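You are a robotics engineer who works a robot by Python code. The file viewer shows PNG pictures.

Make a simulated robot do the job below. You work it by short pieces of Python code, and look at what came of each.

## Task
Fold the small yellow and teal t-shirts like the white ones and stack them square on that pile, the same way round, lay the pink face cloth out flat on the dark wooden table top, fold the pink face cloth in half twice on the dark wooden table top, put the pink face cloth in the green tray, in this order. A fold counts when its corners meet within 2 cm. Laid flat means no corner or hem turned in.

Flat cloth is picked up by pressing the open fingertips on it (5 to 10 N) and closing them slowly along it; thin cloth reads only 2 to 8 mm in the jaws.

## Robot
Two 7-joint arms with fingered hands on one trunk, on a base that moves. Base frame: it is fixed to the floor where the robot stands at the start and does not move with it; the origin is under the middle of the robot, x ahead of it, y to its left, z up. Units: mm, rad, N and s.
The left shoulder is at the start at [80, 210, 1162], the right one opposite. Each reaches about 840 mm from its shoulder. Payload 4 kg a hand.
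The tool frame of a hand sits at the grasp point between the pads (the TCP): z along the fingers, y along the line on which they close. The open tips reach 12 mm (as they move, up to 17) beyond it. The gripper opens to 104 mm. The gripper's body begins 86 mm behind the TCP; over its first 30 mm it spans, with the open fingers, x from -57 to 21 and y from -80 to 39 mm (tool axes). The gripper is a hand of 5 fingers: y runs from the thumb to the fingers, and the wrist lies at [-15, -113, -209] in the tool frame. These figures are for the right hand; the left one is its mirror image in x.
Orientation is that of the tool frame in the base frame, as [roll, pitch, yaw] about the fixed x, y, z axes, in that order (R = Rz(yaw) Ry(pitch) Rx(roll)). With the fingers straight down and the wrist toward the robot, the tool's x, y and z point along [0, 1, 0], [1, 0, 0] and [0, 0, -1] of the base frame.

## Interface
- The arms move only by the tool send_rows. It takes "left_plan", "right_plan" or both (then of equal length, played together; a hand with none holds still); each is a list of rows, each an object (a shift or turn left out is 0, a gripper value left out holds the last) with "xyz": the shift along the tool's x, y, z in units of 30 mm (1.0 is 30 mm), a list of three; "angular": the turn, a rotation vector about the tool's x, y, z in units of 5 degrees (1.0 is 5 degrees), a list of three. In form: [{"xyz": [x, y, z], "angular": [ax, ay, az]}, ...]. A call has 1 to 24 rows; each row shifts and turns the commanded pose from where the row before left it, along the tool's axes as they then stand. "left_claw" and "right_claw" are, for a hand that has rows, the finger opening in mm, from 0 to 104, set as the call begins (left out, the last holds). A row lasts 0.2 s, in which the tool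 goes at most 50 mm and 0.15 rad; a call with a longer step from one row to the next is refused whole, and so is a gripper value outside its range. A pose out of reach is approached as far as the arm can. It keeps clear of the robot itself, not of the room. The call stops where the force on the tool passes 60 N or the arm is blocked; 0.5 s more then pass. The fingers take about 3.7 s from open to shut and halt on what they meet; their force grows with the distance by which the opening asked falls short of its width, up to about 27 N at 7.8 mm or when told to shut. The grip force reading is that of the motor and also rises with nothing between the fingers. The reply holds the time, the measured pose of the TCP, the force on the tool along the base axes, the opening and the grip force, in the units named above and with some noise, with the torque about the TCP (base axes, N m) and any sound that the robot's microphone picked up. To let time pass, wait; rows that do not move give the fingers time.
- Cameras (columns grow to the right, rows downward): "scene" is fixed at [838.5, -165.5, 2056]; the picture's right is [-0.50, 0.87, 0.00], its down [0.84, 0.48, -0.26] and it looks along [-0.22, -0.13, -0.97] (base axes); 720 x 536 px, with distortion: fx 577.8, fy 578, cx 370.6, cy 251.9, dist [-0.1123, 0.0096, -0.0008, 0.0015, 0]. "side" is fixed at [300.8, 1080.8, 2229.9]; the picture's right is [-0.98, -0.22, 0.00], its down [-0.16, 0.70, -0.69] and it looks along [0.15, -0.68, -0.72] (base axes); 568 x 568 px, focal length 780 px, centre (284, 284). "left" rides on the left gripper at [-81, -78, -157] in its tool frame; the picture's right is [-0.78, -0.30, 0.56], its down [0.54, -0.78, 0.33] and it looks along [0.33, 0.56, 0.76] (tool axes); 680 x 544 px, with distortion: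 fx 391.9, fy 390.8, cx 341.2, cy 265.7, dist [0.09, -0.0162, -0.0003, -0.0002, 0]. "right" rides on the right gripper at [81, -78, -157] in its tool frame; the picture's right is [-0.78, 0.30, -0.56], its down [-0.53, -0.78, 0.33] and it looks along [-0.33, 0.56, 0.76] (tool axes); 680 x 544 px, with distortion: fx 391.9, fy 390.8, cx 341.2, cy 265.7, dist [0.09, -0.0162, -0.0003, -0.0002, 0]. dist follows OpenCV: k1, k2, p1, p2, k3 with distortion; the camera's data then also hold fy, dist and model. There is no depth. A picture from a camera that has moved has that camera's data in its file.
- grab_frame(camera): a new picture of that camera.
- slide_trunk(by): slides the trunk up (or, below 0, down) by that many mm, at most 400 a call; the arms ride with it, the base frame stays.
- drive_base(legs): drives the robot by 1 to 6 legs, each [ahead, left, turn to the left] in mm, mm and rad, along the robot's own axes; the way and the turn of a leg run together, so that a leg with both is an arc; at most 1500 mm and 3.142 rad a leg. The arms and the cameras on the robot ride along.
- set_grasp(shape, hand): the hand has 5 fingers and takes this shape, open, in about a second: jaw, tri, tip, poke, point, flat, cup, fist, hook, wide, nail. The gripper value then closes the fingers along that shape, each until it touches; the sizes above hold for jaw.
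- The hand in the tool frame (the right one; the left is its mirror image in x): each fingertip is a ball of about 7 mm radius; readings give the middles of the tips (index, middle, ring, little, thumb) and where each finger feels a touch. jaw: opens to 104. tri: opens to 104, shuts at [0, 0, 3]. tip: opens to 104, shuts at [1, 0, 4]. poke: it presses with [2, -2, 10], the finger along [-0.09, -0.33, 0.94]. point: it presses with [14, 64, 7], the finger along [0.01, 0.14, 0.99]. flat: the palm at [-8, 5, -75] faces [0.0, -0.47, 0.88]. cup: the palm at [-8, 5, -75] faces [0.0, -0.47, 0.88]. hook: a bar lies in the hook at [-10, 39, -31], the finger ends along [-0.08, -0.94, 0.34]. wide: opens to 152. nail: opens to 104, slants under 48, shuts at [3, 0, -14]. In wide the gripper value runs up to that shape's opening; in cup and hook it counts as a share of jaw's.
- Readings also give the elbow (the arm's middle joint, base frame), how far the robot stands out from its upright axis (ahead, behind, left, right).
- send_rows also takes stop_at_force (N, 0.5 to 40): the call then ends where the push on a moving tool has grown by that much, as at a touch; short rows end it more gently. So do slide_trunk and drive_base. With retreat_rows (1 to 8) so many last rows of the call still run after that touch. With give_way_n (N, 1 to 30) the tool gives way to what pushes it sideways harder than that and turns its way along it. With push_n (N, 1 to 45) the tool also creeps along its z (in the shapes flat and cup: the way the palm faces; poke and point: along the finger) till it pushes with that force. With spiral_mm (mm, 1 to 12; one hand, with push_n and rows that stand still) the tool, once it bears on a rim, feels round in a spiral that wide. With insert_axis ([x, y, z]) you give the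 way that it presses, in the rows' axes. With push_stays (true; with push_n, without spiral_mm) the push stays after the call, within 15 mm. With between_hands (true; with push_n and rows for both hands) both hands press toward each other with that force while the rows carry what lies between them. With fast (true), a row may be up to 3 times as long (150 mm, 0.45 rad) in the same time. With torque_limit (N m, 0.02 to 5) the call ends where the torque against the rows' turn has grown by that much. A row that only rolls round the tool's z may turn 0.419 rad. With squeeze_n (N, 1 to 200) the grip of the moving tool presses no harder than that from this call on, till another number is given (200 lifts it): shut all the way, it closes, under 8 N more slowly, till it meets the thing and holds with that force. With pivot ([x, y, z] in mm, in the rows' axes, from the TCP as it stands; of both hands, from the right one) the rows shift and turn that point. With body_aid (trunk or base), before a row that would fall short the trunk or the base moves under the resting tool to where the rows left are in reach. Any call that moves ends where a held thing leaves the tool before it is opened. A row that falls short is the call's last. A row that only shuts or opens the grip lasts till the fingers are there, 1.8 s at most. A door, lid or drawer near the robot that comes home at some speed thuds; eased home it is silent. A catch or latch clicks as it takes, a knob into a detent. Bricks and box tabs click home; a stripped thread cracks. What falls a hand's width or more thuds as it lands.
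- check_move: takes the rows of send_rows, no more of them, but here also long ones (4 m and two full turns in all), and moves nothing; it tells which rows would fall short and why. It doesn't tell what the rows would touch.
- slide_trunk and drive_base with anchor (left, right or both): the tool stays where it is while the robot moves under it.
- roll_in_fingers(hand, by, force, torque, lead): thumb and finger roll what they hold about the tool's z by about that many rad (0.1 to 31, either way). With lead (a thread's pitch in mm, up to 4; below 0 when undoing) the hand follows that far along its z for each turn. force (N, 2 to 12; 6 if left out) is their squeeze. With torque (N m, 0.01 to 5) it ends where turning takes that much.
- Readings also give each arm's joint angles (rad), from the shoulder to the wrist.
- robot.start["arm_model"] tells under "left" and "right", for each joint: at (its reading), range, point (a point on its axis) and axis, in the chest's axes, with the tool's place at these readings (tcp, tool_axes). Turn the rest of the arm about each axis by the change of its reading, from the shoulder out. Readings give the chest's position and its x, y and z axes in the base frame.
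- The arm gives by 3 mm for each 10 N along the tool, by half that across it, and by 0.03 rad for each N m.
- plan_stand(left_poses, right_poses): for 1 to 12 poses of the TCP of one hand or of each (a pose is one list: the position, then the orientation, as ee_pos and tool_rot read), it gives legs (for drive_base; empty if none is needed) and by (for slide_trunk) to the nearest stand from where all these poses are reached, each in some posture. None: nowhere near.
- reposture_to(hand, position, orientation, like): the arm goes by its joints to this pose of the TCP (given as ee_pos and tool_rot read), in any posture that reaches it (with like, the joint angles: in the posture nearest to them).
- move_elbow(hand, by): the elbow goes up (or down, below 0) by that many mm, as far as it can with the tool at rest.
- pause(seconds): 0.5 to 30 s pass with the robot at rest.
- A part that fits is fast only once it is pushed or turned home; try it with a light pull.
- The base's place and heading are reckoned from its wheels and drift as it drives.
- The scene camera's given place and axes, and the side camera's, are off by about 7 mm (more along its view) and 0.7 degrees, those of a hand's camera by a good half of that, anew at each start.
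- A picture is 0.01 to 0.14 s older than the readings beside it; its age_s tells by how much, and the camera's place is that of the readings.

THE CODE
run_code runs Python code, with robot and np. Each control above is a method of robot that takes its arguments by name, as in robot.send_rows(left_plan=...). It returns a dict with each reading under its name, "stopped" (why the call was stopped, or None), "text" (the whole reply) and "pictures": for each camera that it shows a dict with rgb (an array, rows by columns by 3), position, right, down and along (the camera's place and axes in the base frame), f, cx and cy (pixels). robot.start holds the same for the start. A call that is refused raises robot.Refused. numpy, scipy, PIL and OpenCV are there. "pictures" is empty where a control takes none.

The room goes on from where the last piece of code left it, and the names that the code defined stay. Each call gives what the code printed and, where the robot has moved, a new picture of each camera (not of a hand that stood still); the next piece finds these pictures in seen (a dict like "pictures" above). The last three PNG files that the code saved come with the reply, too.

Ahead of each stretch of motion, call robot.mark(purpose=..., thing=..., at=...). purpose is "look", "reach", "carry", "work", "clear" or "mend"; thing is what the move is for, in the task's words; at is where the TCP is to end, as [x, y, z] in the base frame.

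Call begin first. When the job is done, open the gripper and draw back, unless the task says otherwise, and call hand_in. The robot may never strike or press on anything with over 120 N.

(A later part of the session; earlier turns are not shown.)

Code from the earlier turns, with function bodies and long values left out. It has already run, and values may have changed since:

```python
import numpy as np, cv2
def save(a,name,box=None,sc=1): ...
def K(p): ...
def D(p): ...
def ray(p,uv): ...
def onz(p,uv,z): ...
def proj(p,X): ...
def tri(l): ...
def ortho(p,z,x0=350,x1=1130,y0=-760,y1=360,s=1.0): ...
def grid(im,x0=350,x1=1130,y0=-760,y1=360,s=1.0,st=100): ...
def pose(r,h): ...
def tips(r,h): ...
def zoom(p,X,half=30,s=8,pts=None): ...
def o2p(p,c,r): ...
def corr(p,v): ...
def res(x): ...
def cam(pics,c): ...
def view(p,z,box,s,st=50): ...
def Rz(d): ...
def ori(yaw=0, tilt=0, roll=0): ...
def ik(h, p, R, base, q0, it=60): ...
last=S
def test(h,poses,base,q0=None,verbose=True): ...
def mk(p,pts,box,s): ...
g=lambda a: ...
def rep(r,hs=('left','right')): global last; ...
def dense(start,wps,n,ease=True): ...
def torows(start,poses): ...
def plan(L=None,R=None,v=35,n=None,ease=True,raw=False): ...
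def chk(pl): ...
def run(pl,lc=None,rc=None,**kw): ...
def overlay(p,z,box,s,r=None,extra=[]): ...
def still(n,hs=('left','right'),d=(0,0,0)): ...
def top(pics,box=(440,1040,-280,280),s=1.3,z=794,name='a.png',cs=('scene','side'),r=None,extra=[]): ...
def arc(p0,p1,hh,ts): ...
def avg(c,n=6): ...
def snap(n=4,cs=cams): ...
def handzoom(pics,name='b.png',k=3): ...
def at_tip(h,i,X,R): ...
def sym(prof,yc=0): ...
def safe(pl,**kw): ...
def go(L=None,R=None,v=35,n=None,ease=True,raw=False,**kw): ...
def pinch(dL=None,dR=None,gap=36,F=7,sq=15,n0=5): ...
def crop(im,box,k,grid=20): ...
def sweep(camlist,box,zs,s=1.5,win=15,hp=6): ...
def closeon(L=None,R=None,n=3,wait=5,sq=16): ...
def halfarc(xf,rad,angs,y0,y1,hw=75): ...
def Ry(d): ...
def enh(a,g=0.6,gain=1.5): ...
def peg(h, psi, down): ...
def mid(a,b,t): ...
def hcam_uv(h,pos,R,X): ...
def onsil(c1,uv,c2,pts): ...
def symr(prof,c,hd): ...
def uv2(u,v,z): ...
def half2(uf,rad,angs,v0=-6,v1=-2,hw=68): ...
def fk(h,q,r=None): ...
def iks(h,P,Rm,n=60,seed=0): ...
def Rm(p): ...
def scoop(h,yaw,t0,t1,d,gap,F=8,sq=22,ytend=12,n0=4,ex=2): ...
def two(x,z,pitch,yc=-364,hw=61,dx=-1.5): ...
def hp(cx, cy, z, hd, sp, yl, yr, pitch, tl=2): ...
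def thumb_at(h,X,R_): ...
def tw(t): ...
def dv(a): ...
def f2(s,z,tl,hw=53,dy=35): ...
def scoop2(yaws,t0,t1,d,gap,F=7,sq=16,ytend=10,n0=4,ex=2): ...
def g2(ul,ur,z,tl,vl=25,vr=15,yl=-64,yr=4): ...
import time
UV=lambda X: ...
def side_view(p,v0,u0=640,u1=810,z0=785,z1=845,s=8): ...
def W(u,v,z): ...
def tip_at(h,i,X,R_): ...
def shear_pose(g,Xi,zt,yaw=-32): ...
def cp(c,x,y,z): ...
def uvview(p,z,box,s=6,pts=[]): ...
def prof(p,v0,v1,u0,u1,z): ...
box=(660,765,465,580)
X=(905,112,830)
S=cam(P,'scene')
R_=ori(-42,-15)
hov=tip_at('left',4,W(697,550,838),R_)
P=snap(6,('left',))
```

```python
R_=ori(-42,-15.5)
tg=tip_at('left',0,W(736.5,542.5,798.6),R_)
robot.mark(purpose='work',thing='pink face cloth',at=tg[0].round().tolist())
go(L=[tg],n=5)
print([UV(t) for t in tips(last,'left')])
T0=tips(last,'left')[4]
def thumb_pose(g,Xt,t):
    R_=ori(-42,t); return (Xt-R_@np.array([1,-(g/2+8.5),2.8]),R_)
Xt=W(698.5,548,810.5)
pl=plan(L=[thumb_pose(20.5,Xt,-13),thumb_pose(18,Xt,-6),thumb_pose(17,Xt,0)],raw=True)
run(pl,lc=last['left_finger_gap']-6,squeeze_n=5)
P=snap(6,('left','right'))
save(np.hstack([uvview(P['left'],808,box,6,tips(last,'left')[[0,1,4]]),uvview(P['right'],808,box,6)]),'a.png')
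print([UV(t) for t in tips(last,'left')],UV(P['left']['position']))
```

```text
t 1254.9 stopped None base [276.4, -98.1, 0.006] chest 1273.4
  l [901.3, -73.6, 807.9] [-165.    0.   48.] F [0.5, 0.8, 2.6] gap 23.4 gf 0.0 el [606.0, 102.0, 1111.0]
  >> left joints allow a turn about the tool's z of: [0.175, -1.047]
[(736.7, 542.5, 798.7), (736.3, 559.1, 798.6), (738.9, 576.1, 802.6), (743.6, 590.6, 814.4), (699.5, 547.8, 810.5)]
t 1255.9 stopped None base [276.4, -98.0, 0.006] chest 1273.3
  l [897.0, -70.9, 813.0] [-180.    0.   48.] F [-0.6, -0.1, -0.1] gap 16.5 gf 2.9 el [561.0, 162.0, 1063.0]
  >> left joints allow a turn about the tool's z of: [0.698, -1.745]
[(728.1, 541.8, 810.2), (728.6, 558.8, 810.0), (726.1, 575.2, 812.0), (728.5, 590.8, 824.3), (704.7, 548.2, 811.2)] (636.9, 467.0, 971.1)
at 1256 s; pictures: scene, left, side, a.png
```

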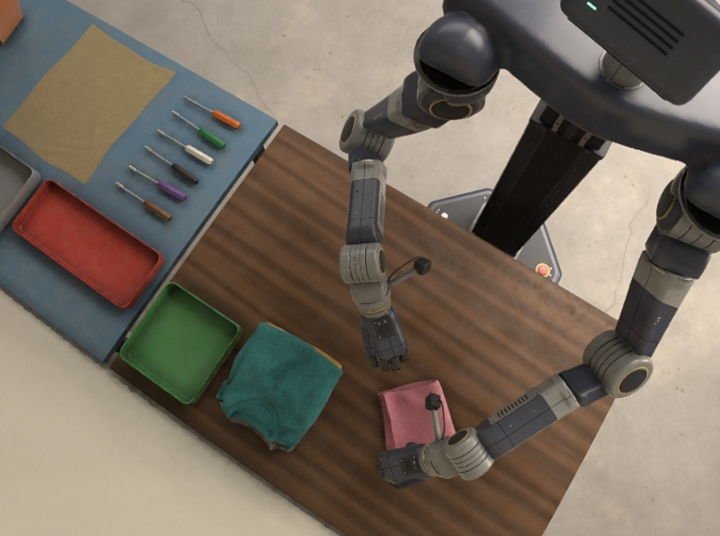

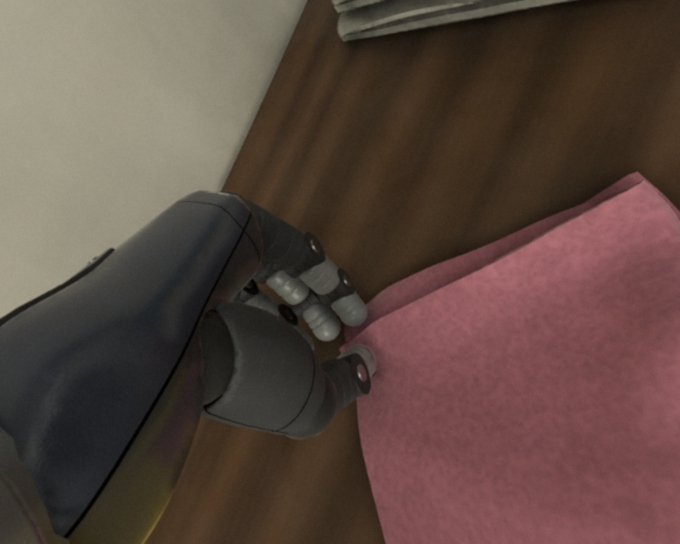

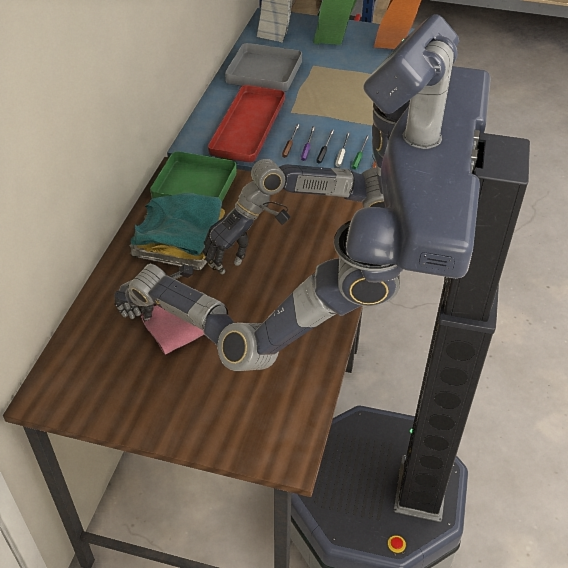

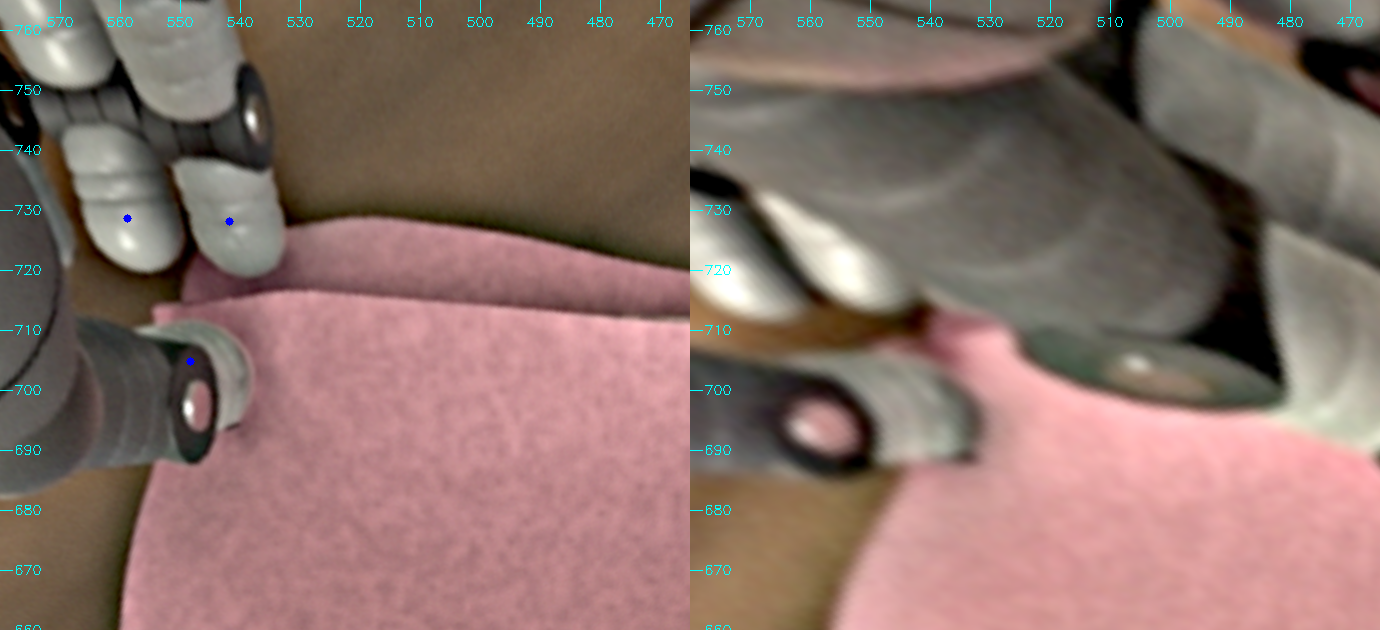

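```python
p,R_=pose(last,'left')
robot.mark(purpose='clear',thing='pink face cloth',at=(p+W(2,8,30)).round().tolist())
r=run(plan(L=[(p+W(0,0,8),ori(-42,-2)),(p+W(2,10,30),ori(-42,-10))],n=5),lc=26,squeeze_n=16)
P=snap(6,('left','right'))
save(np.hstack([uvview(P['left'],z,box,6,tips(last,'left')[[0,1,4]]) for z in(801,813)]),'a.png')
save(np.hstack([uvview(P['right'],z,box,6) for z in(801,813)]),'b.png')
print([UV(t) for t in tips(last,'left')],UV(P['left']['position']))
```

```text
t 1258.0 stopped None base [276.4, -98.1, 0.006] chest 1273.3
  l [905.8, -64.9, 841.8] [-170.   -0.   48.] F [-1.0, -0.6, -0.7] gap 27.0 gf 0.0 el [594.0, 144.0, 1097.0]
  >> left joints allow a turn about the tool's z of: [0.349, -1.396]
[(735.8, 551.7, 834.5), (735.6, 568.8, 834.8), (735.7, 585.8, 837.3), (739.4, 600.8, 849.5), (694.9, 557.7, 841.5)] (666.8, 475.9, 1010.0)
at 1258 s; pictures: scene, left, side, a.png, b.png
```

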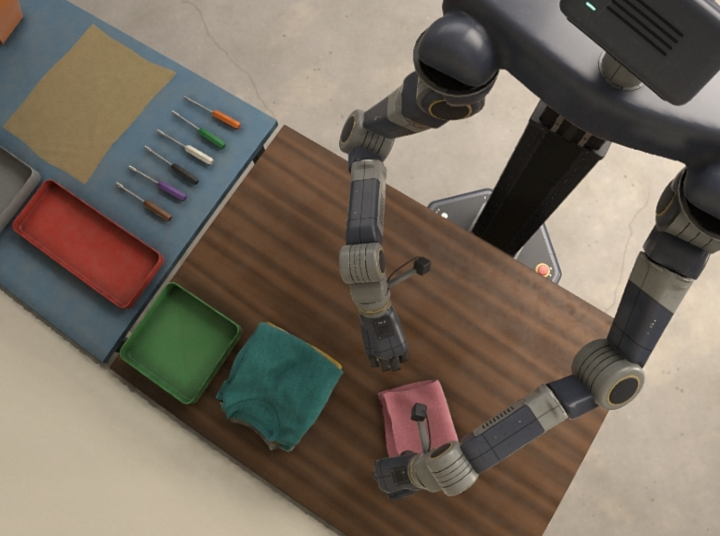

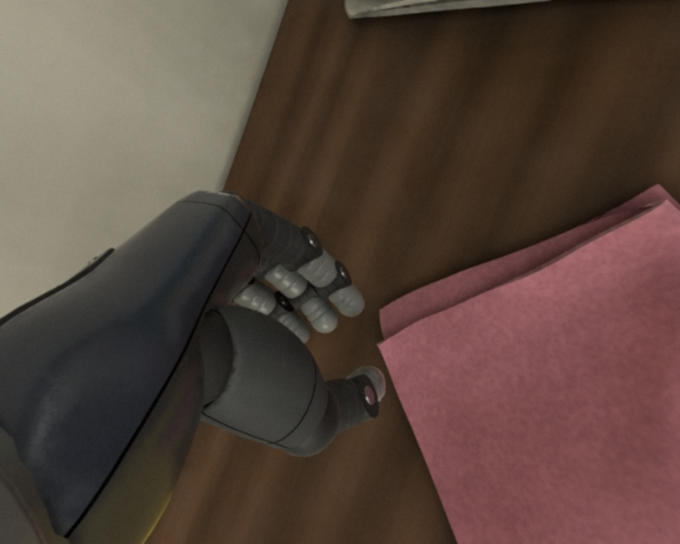

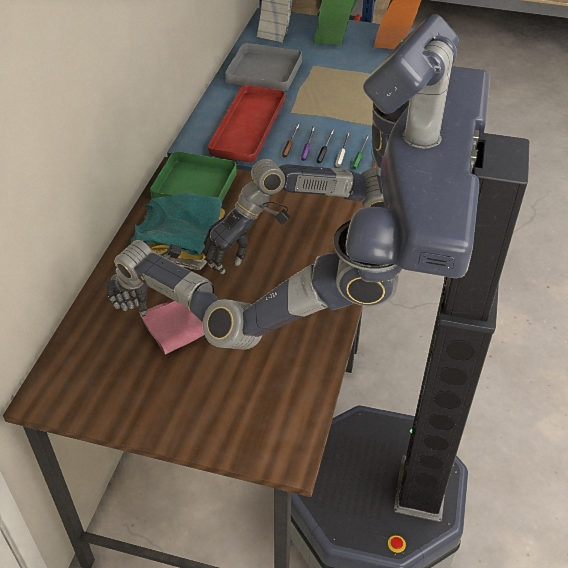

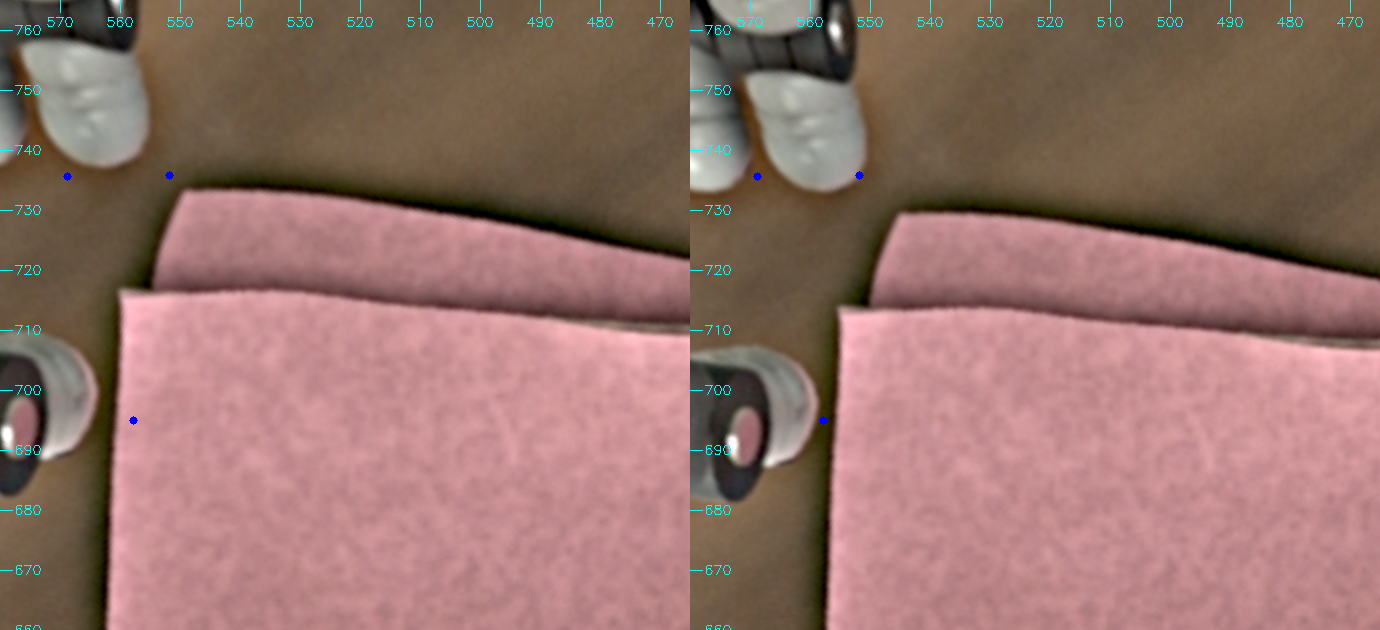

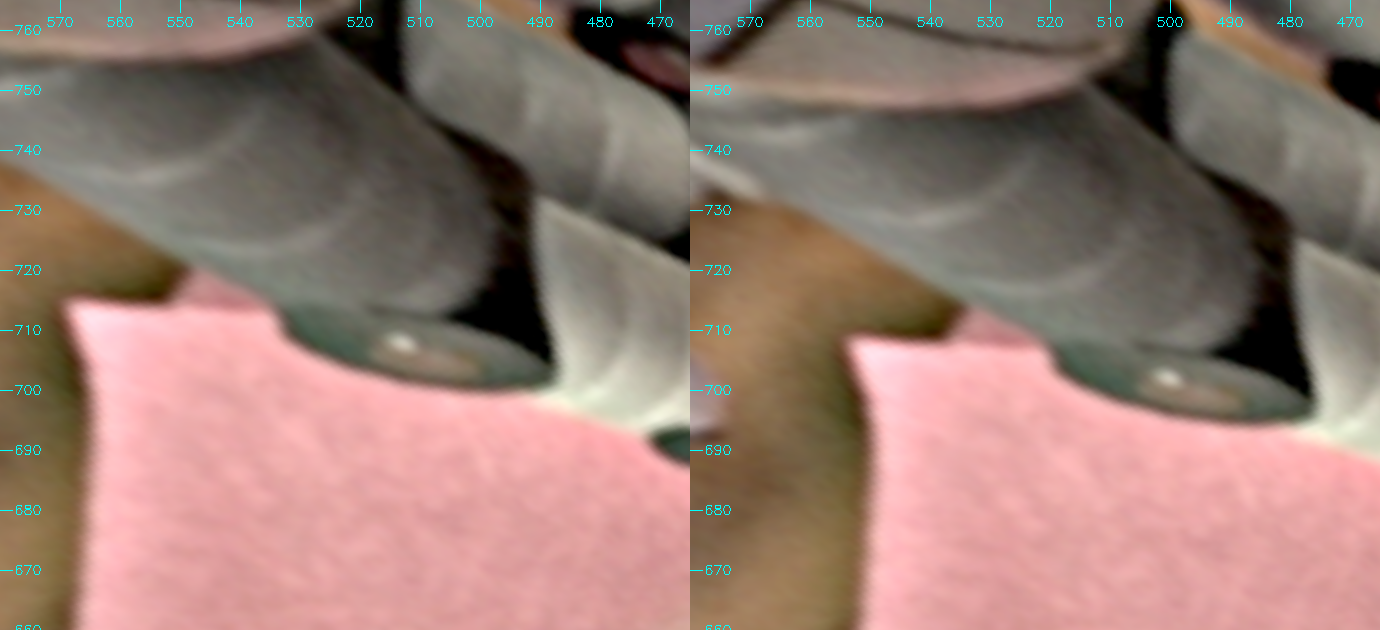

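```python
print(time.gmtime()[3:6])
P=snap(6,('left','right','scene'))
bx=(560,760,390,590)
save(np.hstack([uvview(P['left'],812,bx,3.5),uvview(P['right'],812,bx,3.5)]),'a.png')
save(crop(enh(P['right']['rgb'],0.6,1.2),(190,100,420,330),4),'b.png')
```

```text
(5, 22, 54)
at 1258 s; pictures: a.png, b.png
```

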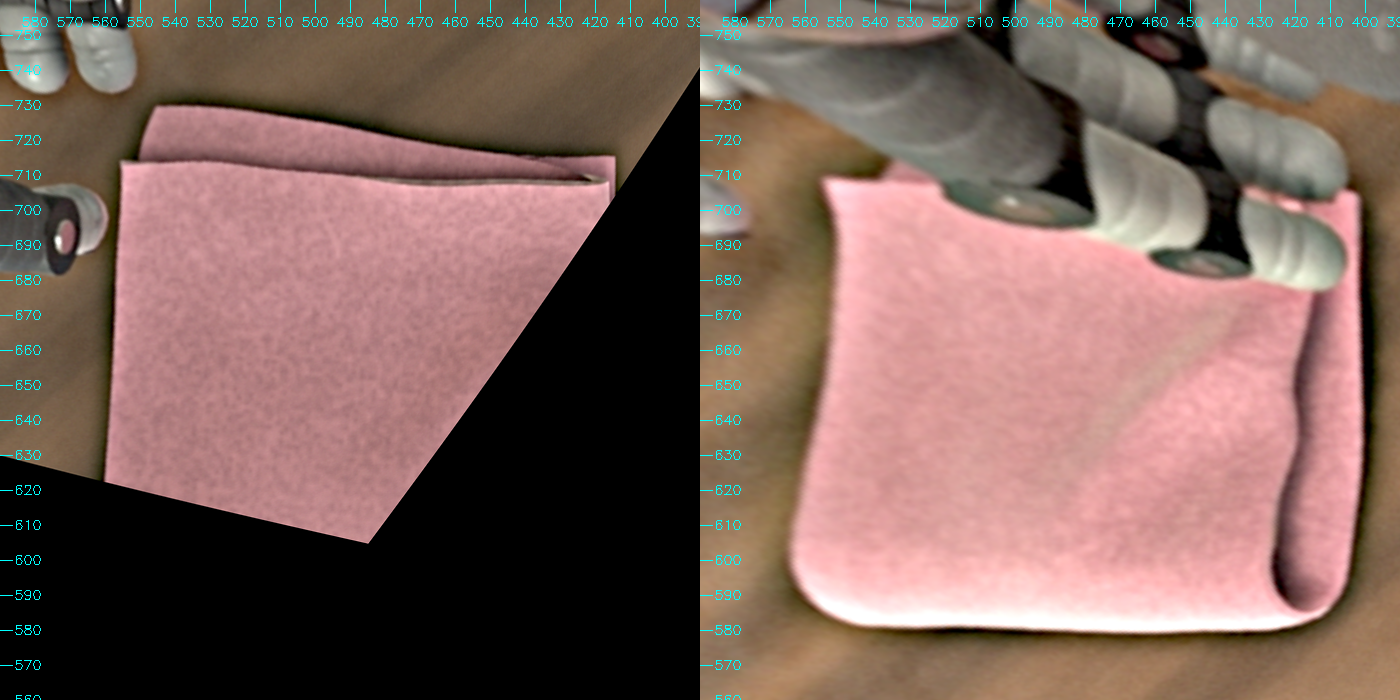

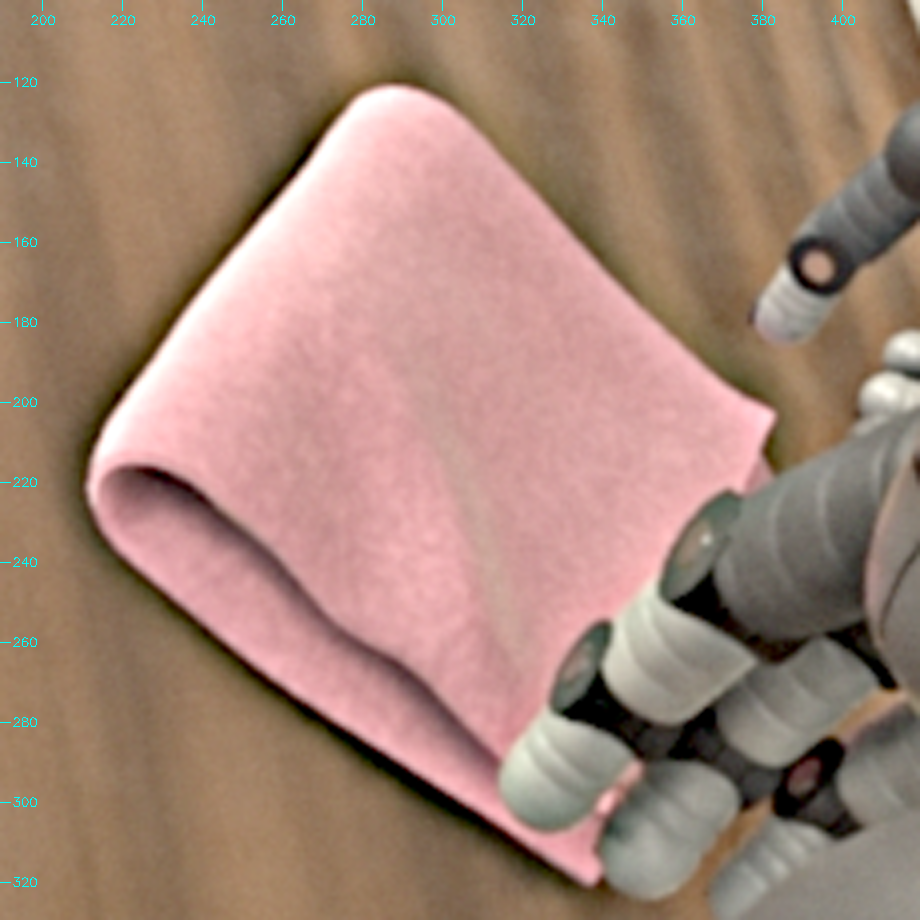

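```python
camL=P['left']; pL,RL=pose(last,'left')
def cam_at(p,R_,c0=camL,p0=pL,R0_=RL):
    c=dict(c0); T=R_@R0_.T
    for k in('right','down','along'): c[k]=T@np.array(c0[k])
    c['position']=np.array(p)+T@(np.array(c0['position'])-p0); return c
pts=[W(640,435,950),W(725,435,810),W(590,435,830),W(730,552,805),W(590,560,805)]
for X,o in[((850,130,840),(-78,25)),((860,120,860),(-75,25)),((840,120,880),(-78,22)),((860,90,900),(-75,15))]:
    c=cam_at(X,ori(*o)); print(X,o,proj(c,pts).round().tolist(),robot.check_move(**plan(L=[((895,20,870),ori(-55,6)),(X,ori(*o))]))['text'][:60])
```

```text
(850, 130, 840) (-78, 25) [[381.0, -72.0], [412.0, 124.0], [521.0, 65.0], [344.0, 211.0], [437.0, 223.0]] every row is in reach
left fingertips at the last pose, as n
(860, 120, 860) (-75, 25) [[426.0, -67.0], [444.0, 130.0], [570.0, 78.0], [372.0, 219.0], [475.0, 244.0]] every row is in reach
left fingertips at the last pose, as n
(840, 120, 880) (-78, 22) [[393.0, -12.0], [416.0, 152.0], [526.0, 115.0], [352.0, 239.0], [450.0, 268.0]] every row is in reach
left fingertips at the last pose, as n
(860, 90, 900) (-75, 15) [[440.0, -40.0], [440.0, 138.0], [582.0, 115.0], [372.0, 237.0], [492.0, 289.0]] every row is in reach
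left fingertips at the last pose, as n
at 1258 s; pictures: scene, side
```

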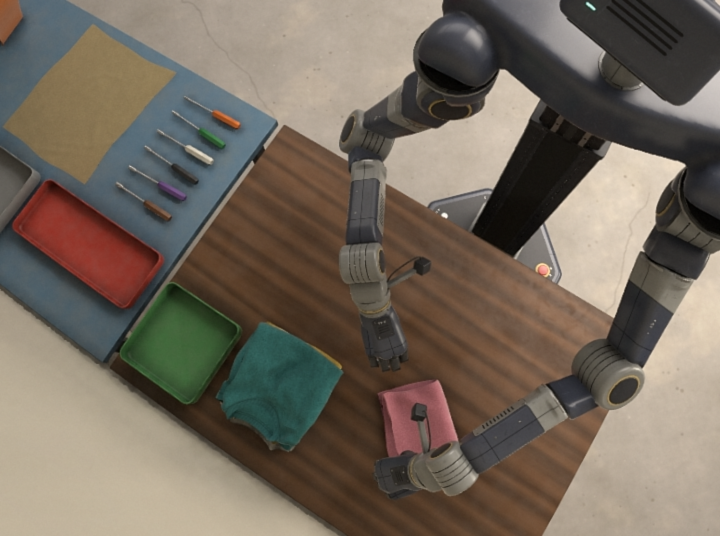

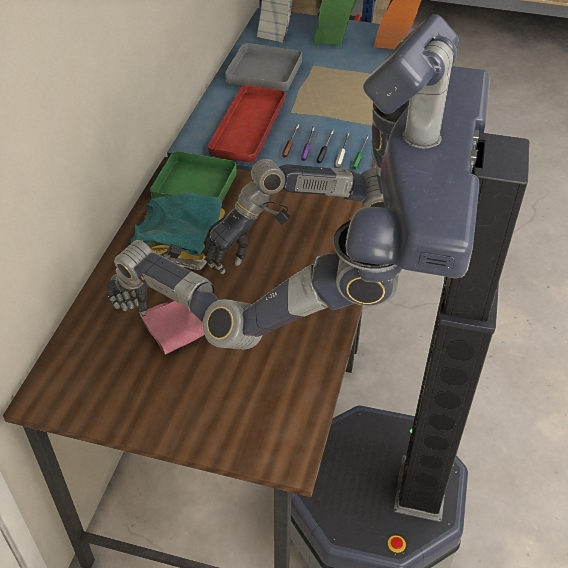

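```python
tg=W(642,433,858)
robot.mark(purpose='reach',thing='pink face cloth',at=tg.round().tolist())
go(L=[((893,30,872),ori(-54,8)),((850,140,858),ori(-72,30))],R=[(tg,ori(48,8.5))],rc=47)
P=snap(6,('left','right','scene'))
bx=(560,760,370,590)
save(np.hstack([uvview(P['right'],z,bx,3.5,tips(last,'right')[[0,1,2,4]]) for z in(800,818)]),'a.png')
print([UV(t) for t in tips(last,'right')],UV(P['right']['position']))
```

```text
t 1260.2 stopped None base [276.4, -98.1, 0.006] chest 1273.7
  l [850.8, 140.6, 858.6] [150.   0.  18.] F [0.2, 0.4, -1.2] gap 27.0 gf 0.0 el [526.0, 245.9, 1068.0]
  r [766.8, -106.6, 858.3] [172.   0. 138.] F [0.9, 1.0, -0.1] gap 46.5 gf 0.1 el [449.0, -411.0, 1007.0]
  >> left joints allow a turn about the tool's z of: [0.175, -4.014] | right joints allow a turn about the tool's z of: [3.316, -2.793]
[(634.8, 464.2, 858.5), (651.6, 465.3, 858.3), (669.2, 464.6, 863.1), (683.8, 464.7, 874.6), (641.1, 403.4, 851.5)] (559.9, 333.9, 1002.1)
at 1260 s; pictures: scene, right, left, side, a.png
```

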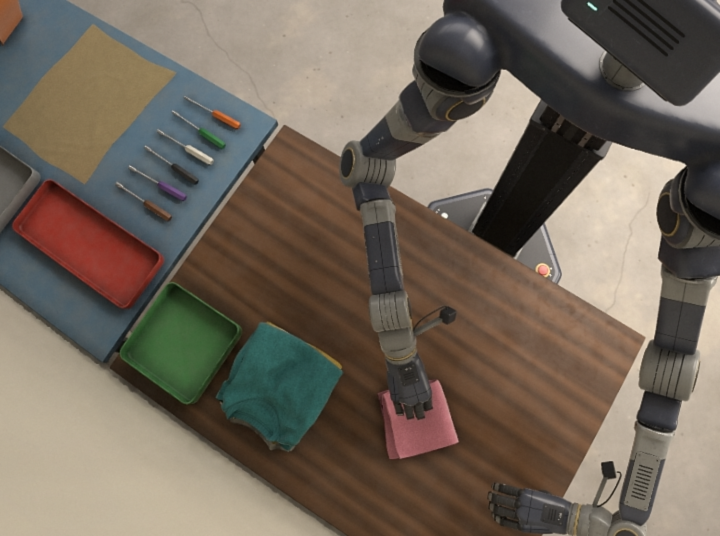

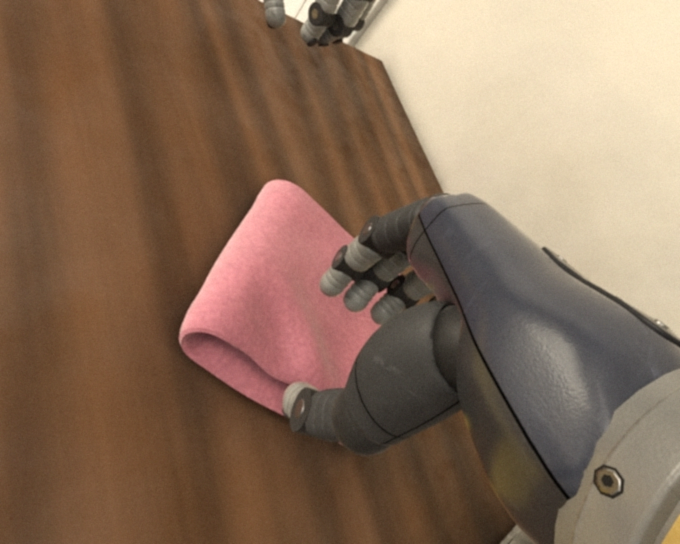

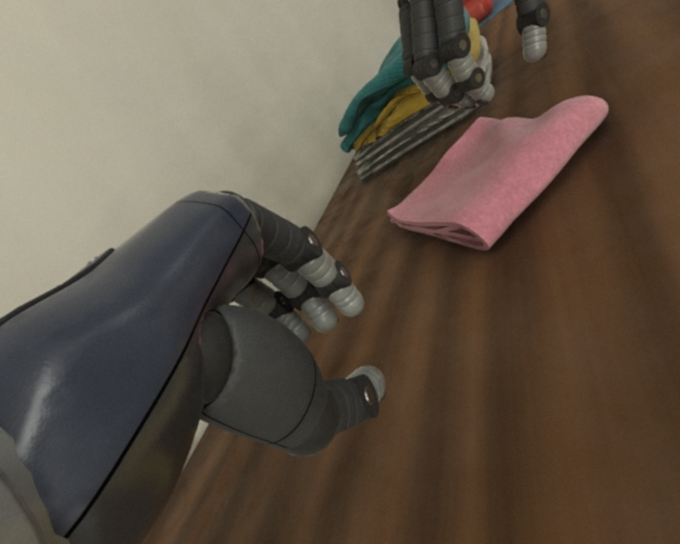

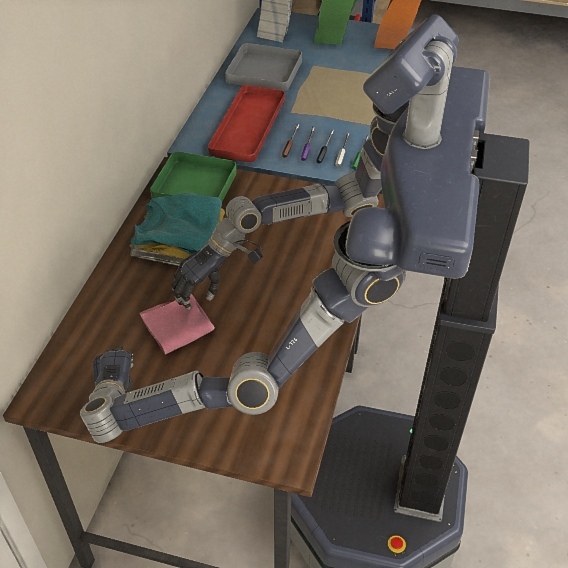

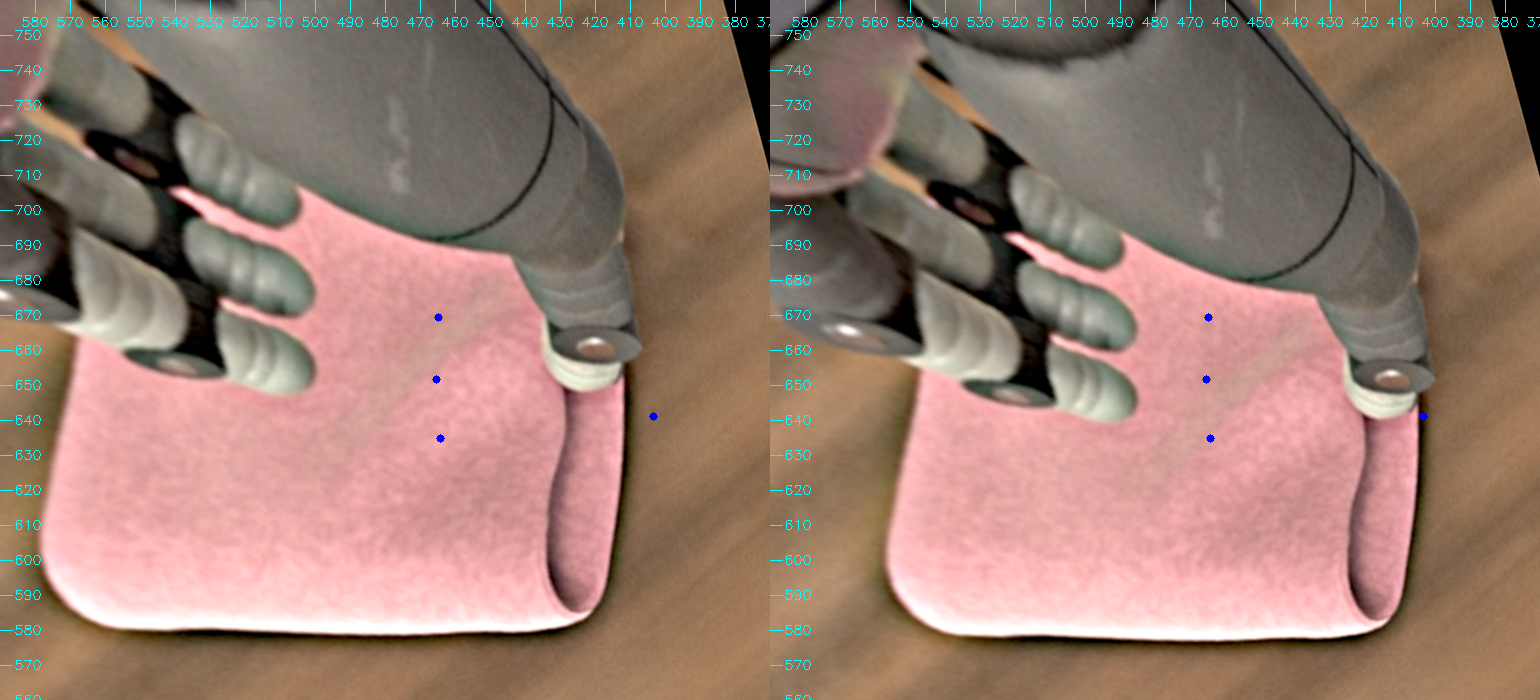

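```python
tg=W(643,431,812.5)
robot.mark(purpose='reach',thing='pink face cloth',at=tg.round().tolist())
go(R=[(tg,ori(48,9))],n=5)
r=scoop2({'right':48},9,24,10,46.5,F=9,sq=16,ytend=12,ex=2.5)
p,R_=pose(last,'right')
robot.mark(purpose='work',thing='pink face cloth',at=(p+W(0,8,40)).round().tolist())
go(R=[(p+W(0,8,40),ori(48,16))],n=5)
print(last['right_fingertips'])
P=snap(4,('left','right'))
save(np.hstack([crop(enh(P['left']['rgb'],0.6,1.3),(370,40,650,270),3),crop(enh(P['right']['rgb'],0.6,1.2),(170,220,450,450),3)]),'a.png')
```

```text
t 1261.6 stopped None base [276.4, -98.1, 0.006] chest 1273.7
  r [766.3, -110.2, 812.6] [171.   0. 138.] F [-0.4, 1.1, 1.8] gap 46.5 gf 0.0 el [433.0, -403.0, 999.0]
  >> right joints allow a turn about the tool's z of: [3.316, -2.618]
t 1262.6 stopped None base [276.4, -98.1, 0.006] chest 1273.6
  r [766.5, -109.8, 807.9] [171.  -0. 138.] F [-0.2, 0.3, 5.9] gap 46.2 gf 0.0 el [433.0, -403.0, 999.0]
  >> left_mean force: [-0.13, 0.3, -0.99] | right_mean force: [0.22, 0.72, 3.45] | right joints allow a turn about the tool's z of: [3.316, -2.618]
right [[782.3, -83.1, 808.7], [794.6, -95.6, 808.0], [745.9, -132.0, 800.6]]
t 1265.3 stopped None base [276.4, -98.1, 0.006] chest 1273.6
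  r [774.1, -101.6, 807.6] [156.   0. 138.] F [-3.5, 0.5, 8.2] gap 7.5 gf 15.7 el [401.0, -405.0, 993.0]
  >> left_mean force: [-0.54, 0.32, -1.32] | right_mean force: [-2.41, 0.4, 8.14] | right joints allow a turn about the tool's z of: [0.524, -2.967]
right [11.3, 11.5, 7.0, 7.4, -9.9] [[777.2, -88.5, 808.8], [790.6, -99.2, 807.3], [768.1, -107.2, 801.7]]
t 1267.4 stopped None base [276.4, -98.1, 0.006] chest 1273.6
  r [778.7, -95.3, 842.5] [164.  -0. 138.] F [-1.3, 0.9, -1.3] gap 5.7 gf 16.4 el [432.0, -403.0, 999.0]
  >> right joints allow a turn about the tool's z of: [3.316, -2.793]
[[6.0, 10.7, 3.5], [-12.4, 10.6, 4.6], [-28.2, 6.1, 0.0], [-41.8, 5.1, -11.5], [0.8, -9.9, 2.0]]
at 1268 s; pictures: scene, right, side, a.png
```

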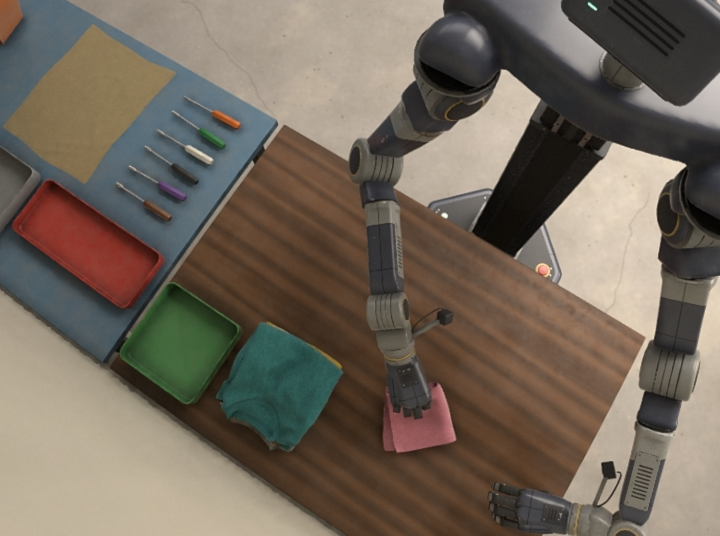

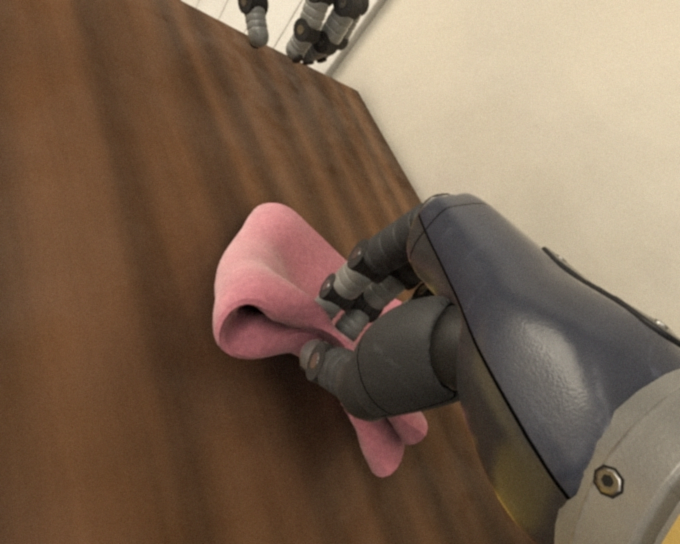

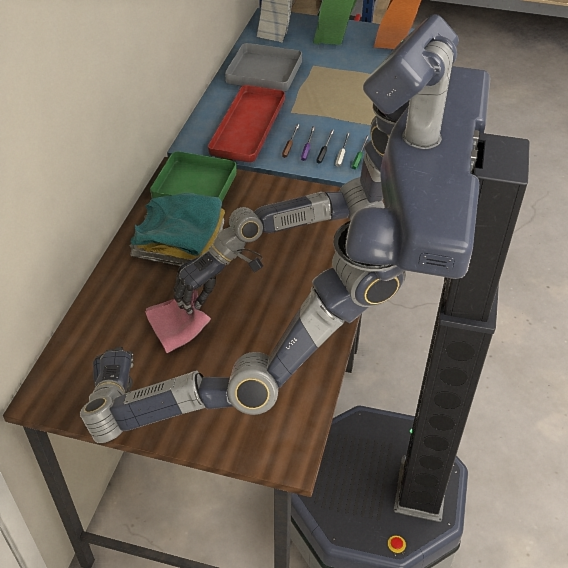

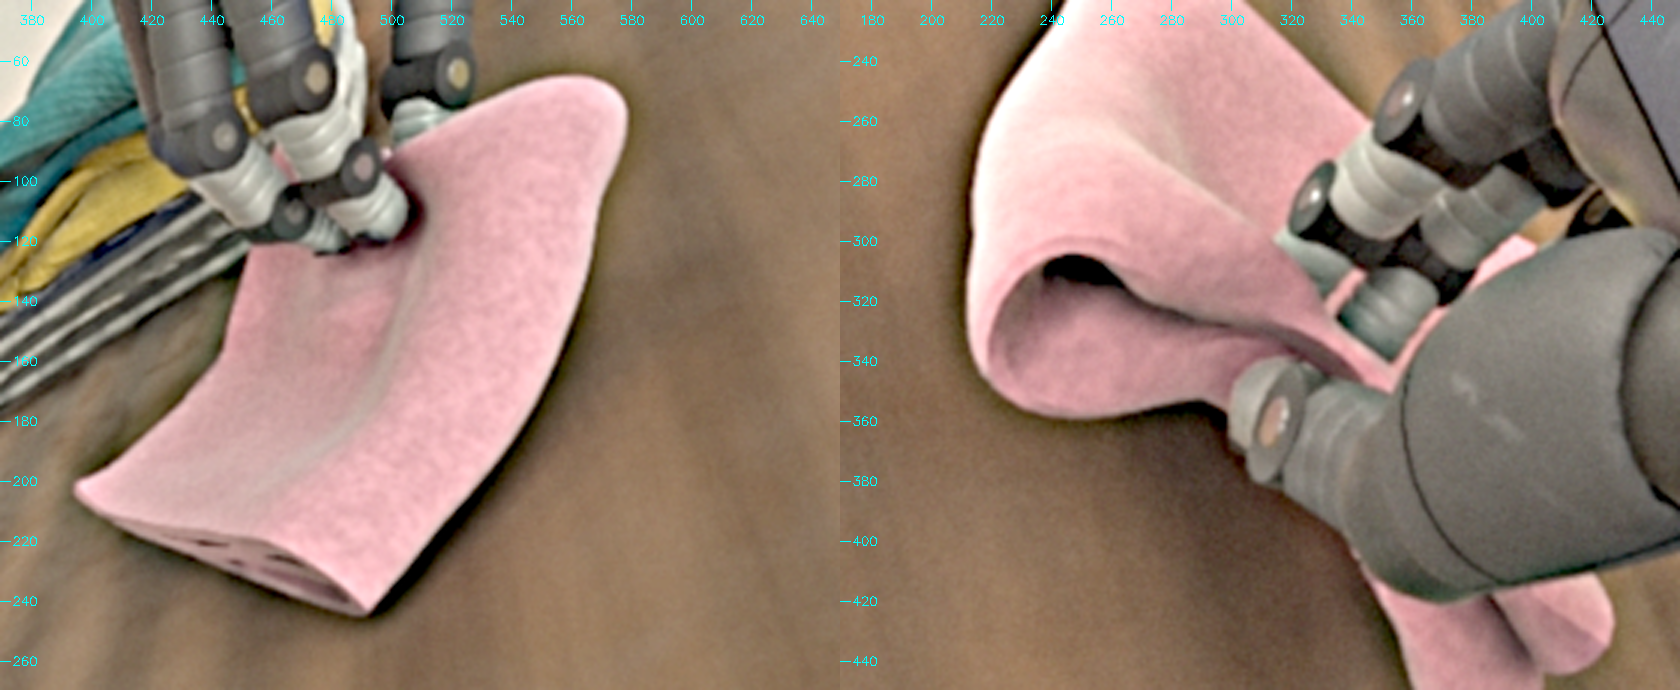

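```python
p,R_=pose(last,'right'); print(UV(p))
tg=W(645,495,945)
robot.mark(purpose='work',thing='pink face cloth',at=tg.round().tolist())
go(R=[(W(644,475,890),ori(48,14)),(tg,ori(48,10))],v=22)
r=rep(robot.pause(seconds=0.8),('right',))
P=snap(6,('left','right','side','scene'))
save(np.hstack([crop(enh(P['left']['rgb'],0.6,1.3),(350,0,650,260),3),crop(enh(P['right']['rgb'],0.6,1.2),(170,240,470,500),3)]),'a.png')
```

```text
(642.5, 450.2, 842.5)
t 1270.0 stopped None base [276.4, -98.1, 0.006] chest 1272.9
  r [811.2, -65.3, 945.3] [170.  -0. 138.] F [-0.3, 1.1, -2.7] gap 3.9 gf 15.7 el [530.0, -404.0, 1048.0]
  >> right joints allow a turn about the tool's z of: [3.316, -2.269]
t 1270.9 stopped None base [276.4, -98.1, 0.006] chest 1272.9
  r [811.1, -65.1, 945.3] [170.  -0. 138.] F [0.1, -0.2, -3.0] gap 3.0 gf 16.5 el [530.0, -404.0, 1048.0]
  >> left_mean force: [-0.92, 0.79, -1.36] | right_mean force: [-0.31, 0.31, -2.95]
at 1271 s; pictures: scene, right, side, a.png
```

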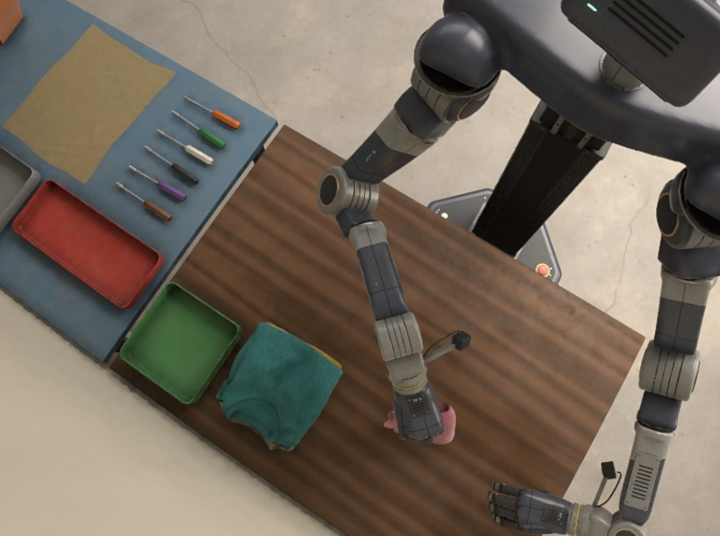

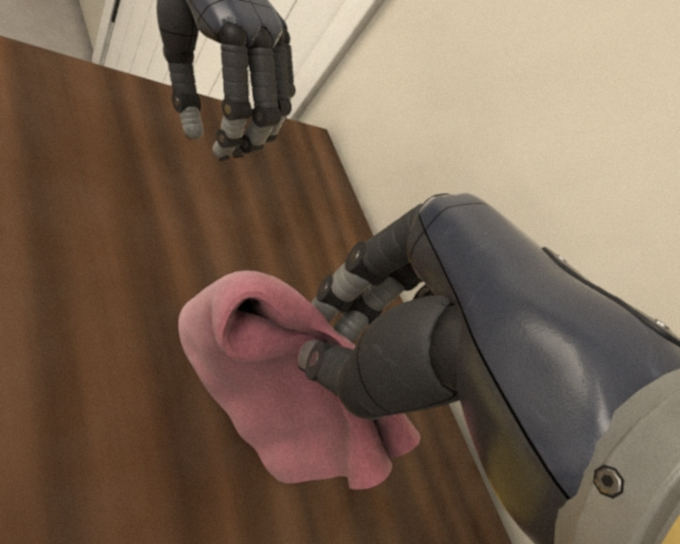

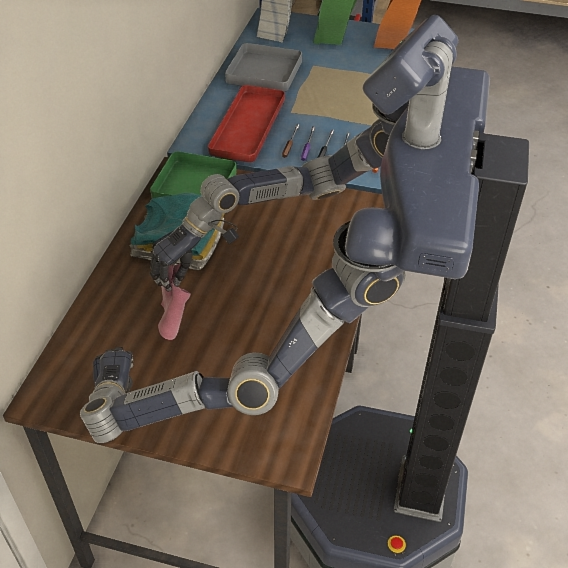

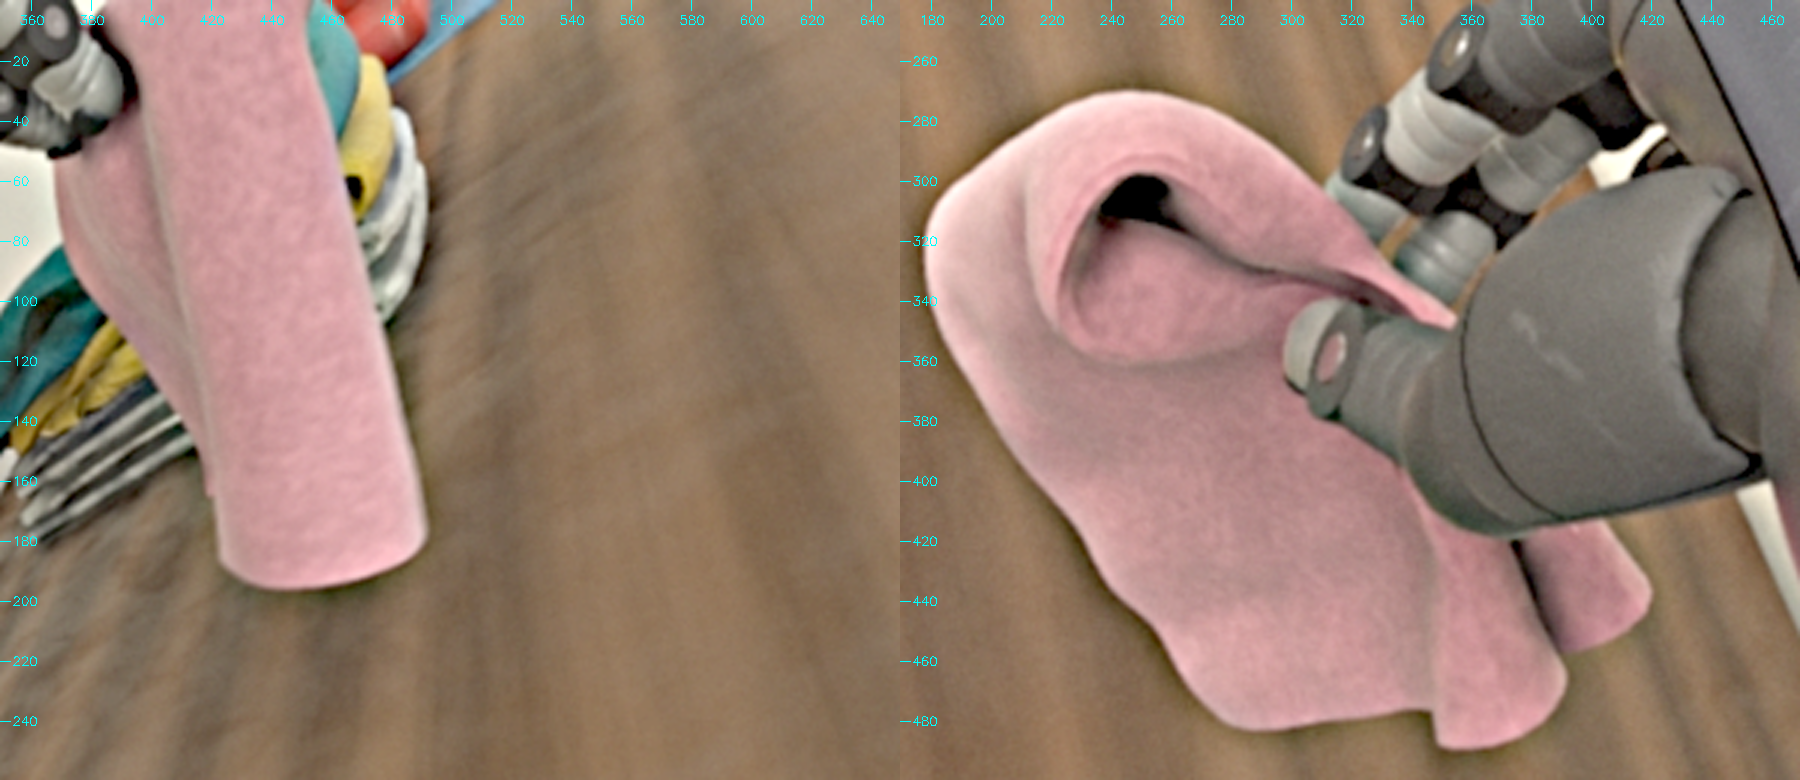

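```python
print(last['right_fingertips'])
X,e=tri([(P['right'],(179,322)),(P['left'],(490,182))]); print('loop',UV(X),e)
X,e=tri([(P['right'],(280,482)),(P['left'],(420,165))]); print('corner',UV(X),e)
for z in(820,835,850): print(z,UV(onz(P['right'],(280,482),z)),UV(onz(P['right'],(179,322),z)),UV(onz(P['left'],(420,165),z)),UV(onz(P['left'],(445,196),z)))
save(np.hstack([crop(enh(P['side']['rgb'],0.7,1.2),(140,260,220,350),9),crop(enh(P['scene']['rgb'],0.7,1.2),(375,375,465,465),9)]),'a.png')
```

```text
[[6.1, 11.6, 4.7], [-11.1, 11.4, 4.5], [-28.2, 3.6, -0.5], [-41.8, 4.2, -11.7], [1.2, -9.9, 3.0]]
loop (590.8, 526.4, 827.3) [1.4, 1.4]
corner (716.2, 478.7, 814.1) [18.0, 18.0]
820 (699.3, 462.3, 820.0) (590.5, 529.0, 820.0) (732.1, 488.1, 820.0) (641.8, 533.1, 820.0)
835 (691.8, 458.2, 835.0) (589.1, 521.2, 835.0) (692.5, 508.8, 835.0) (612.1, 548.9, 835.0)
850 (684.3, 454.2, 850.0) (587.7, 513.4, 850.0) (652.9, 529.5, 850.0) (582.4, 564.7, 850.0)
at 1271 s; pictures: a.png
```

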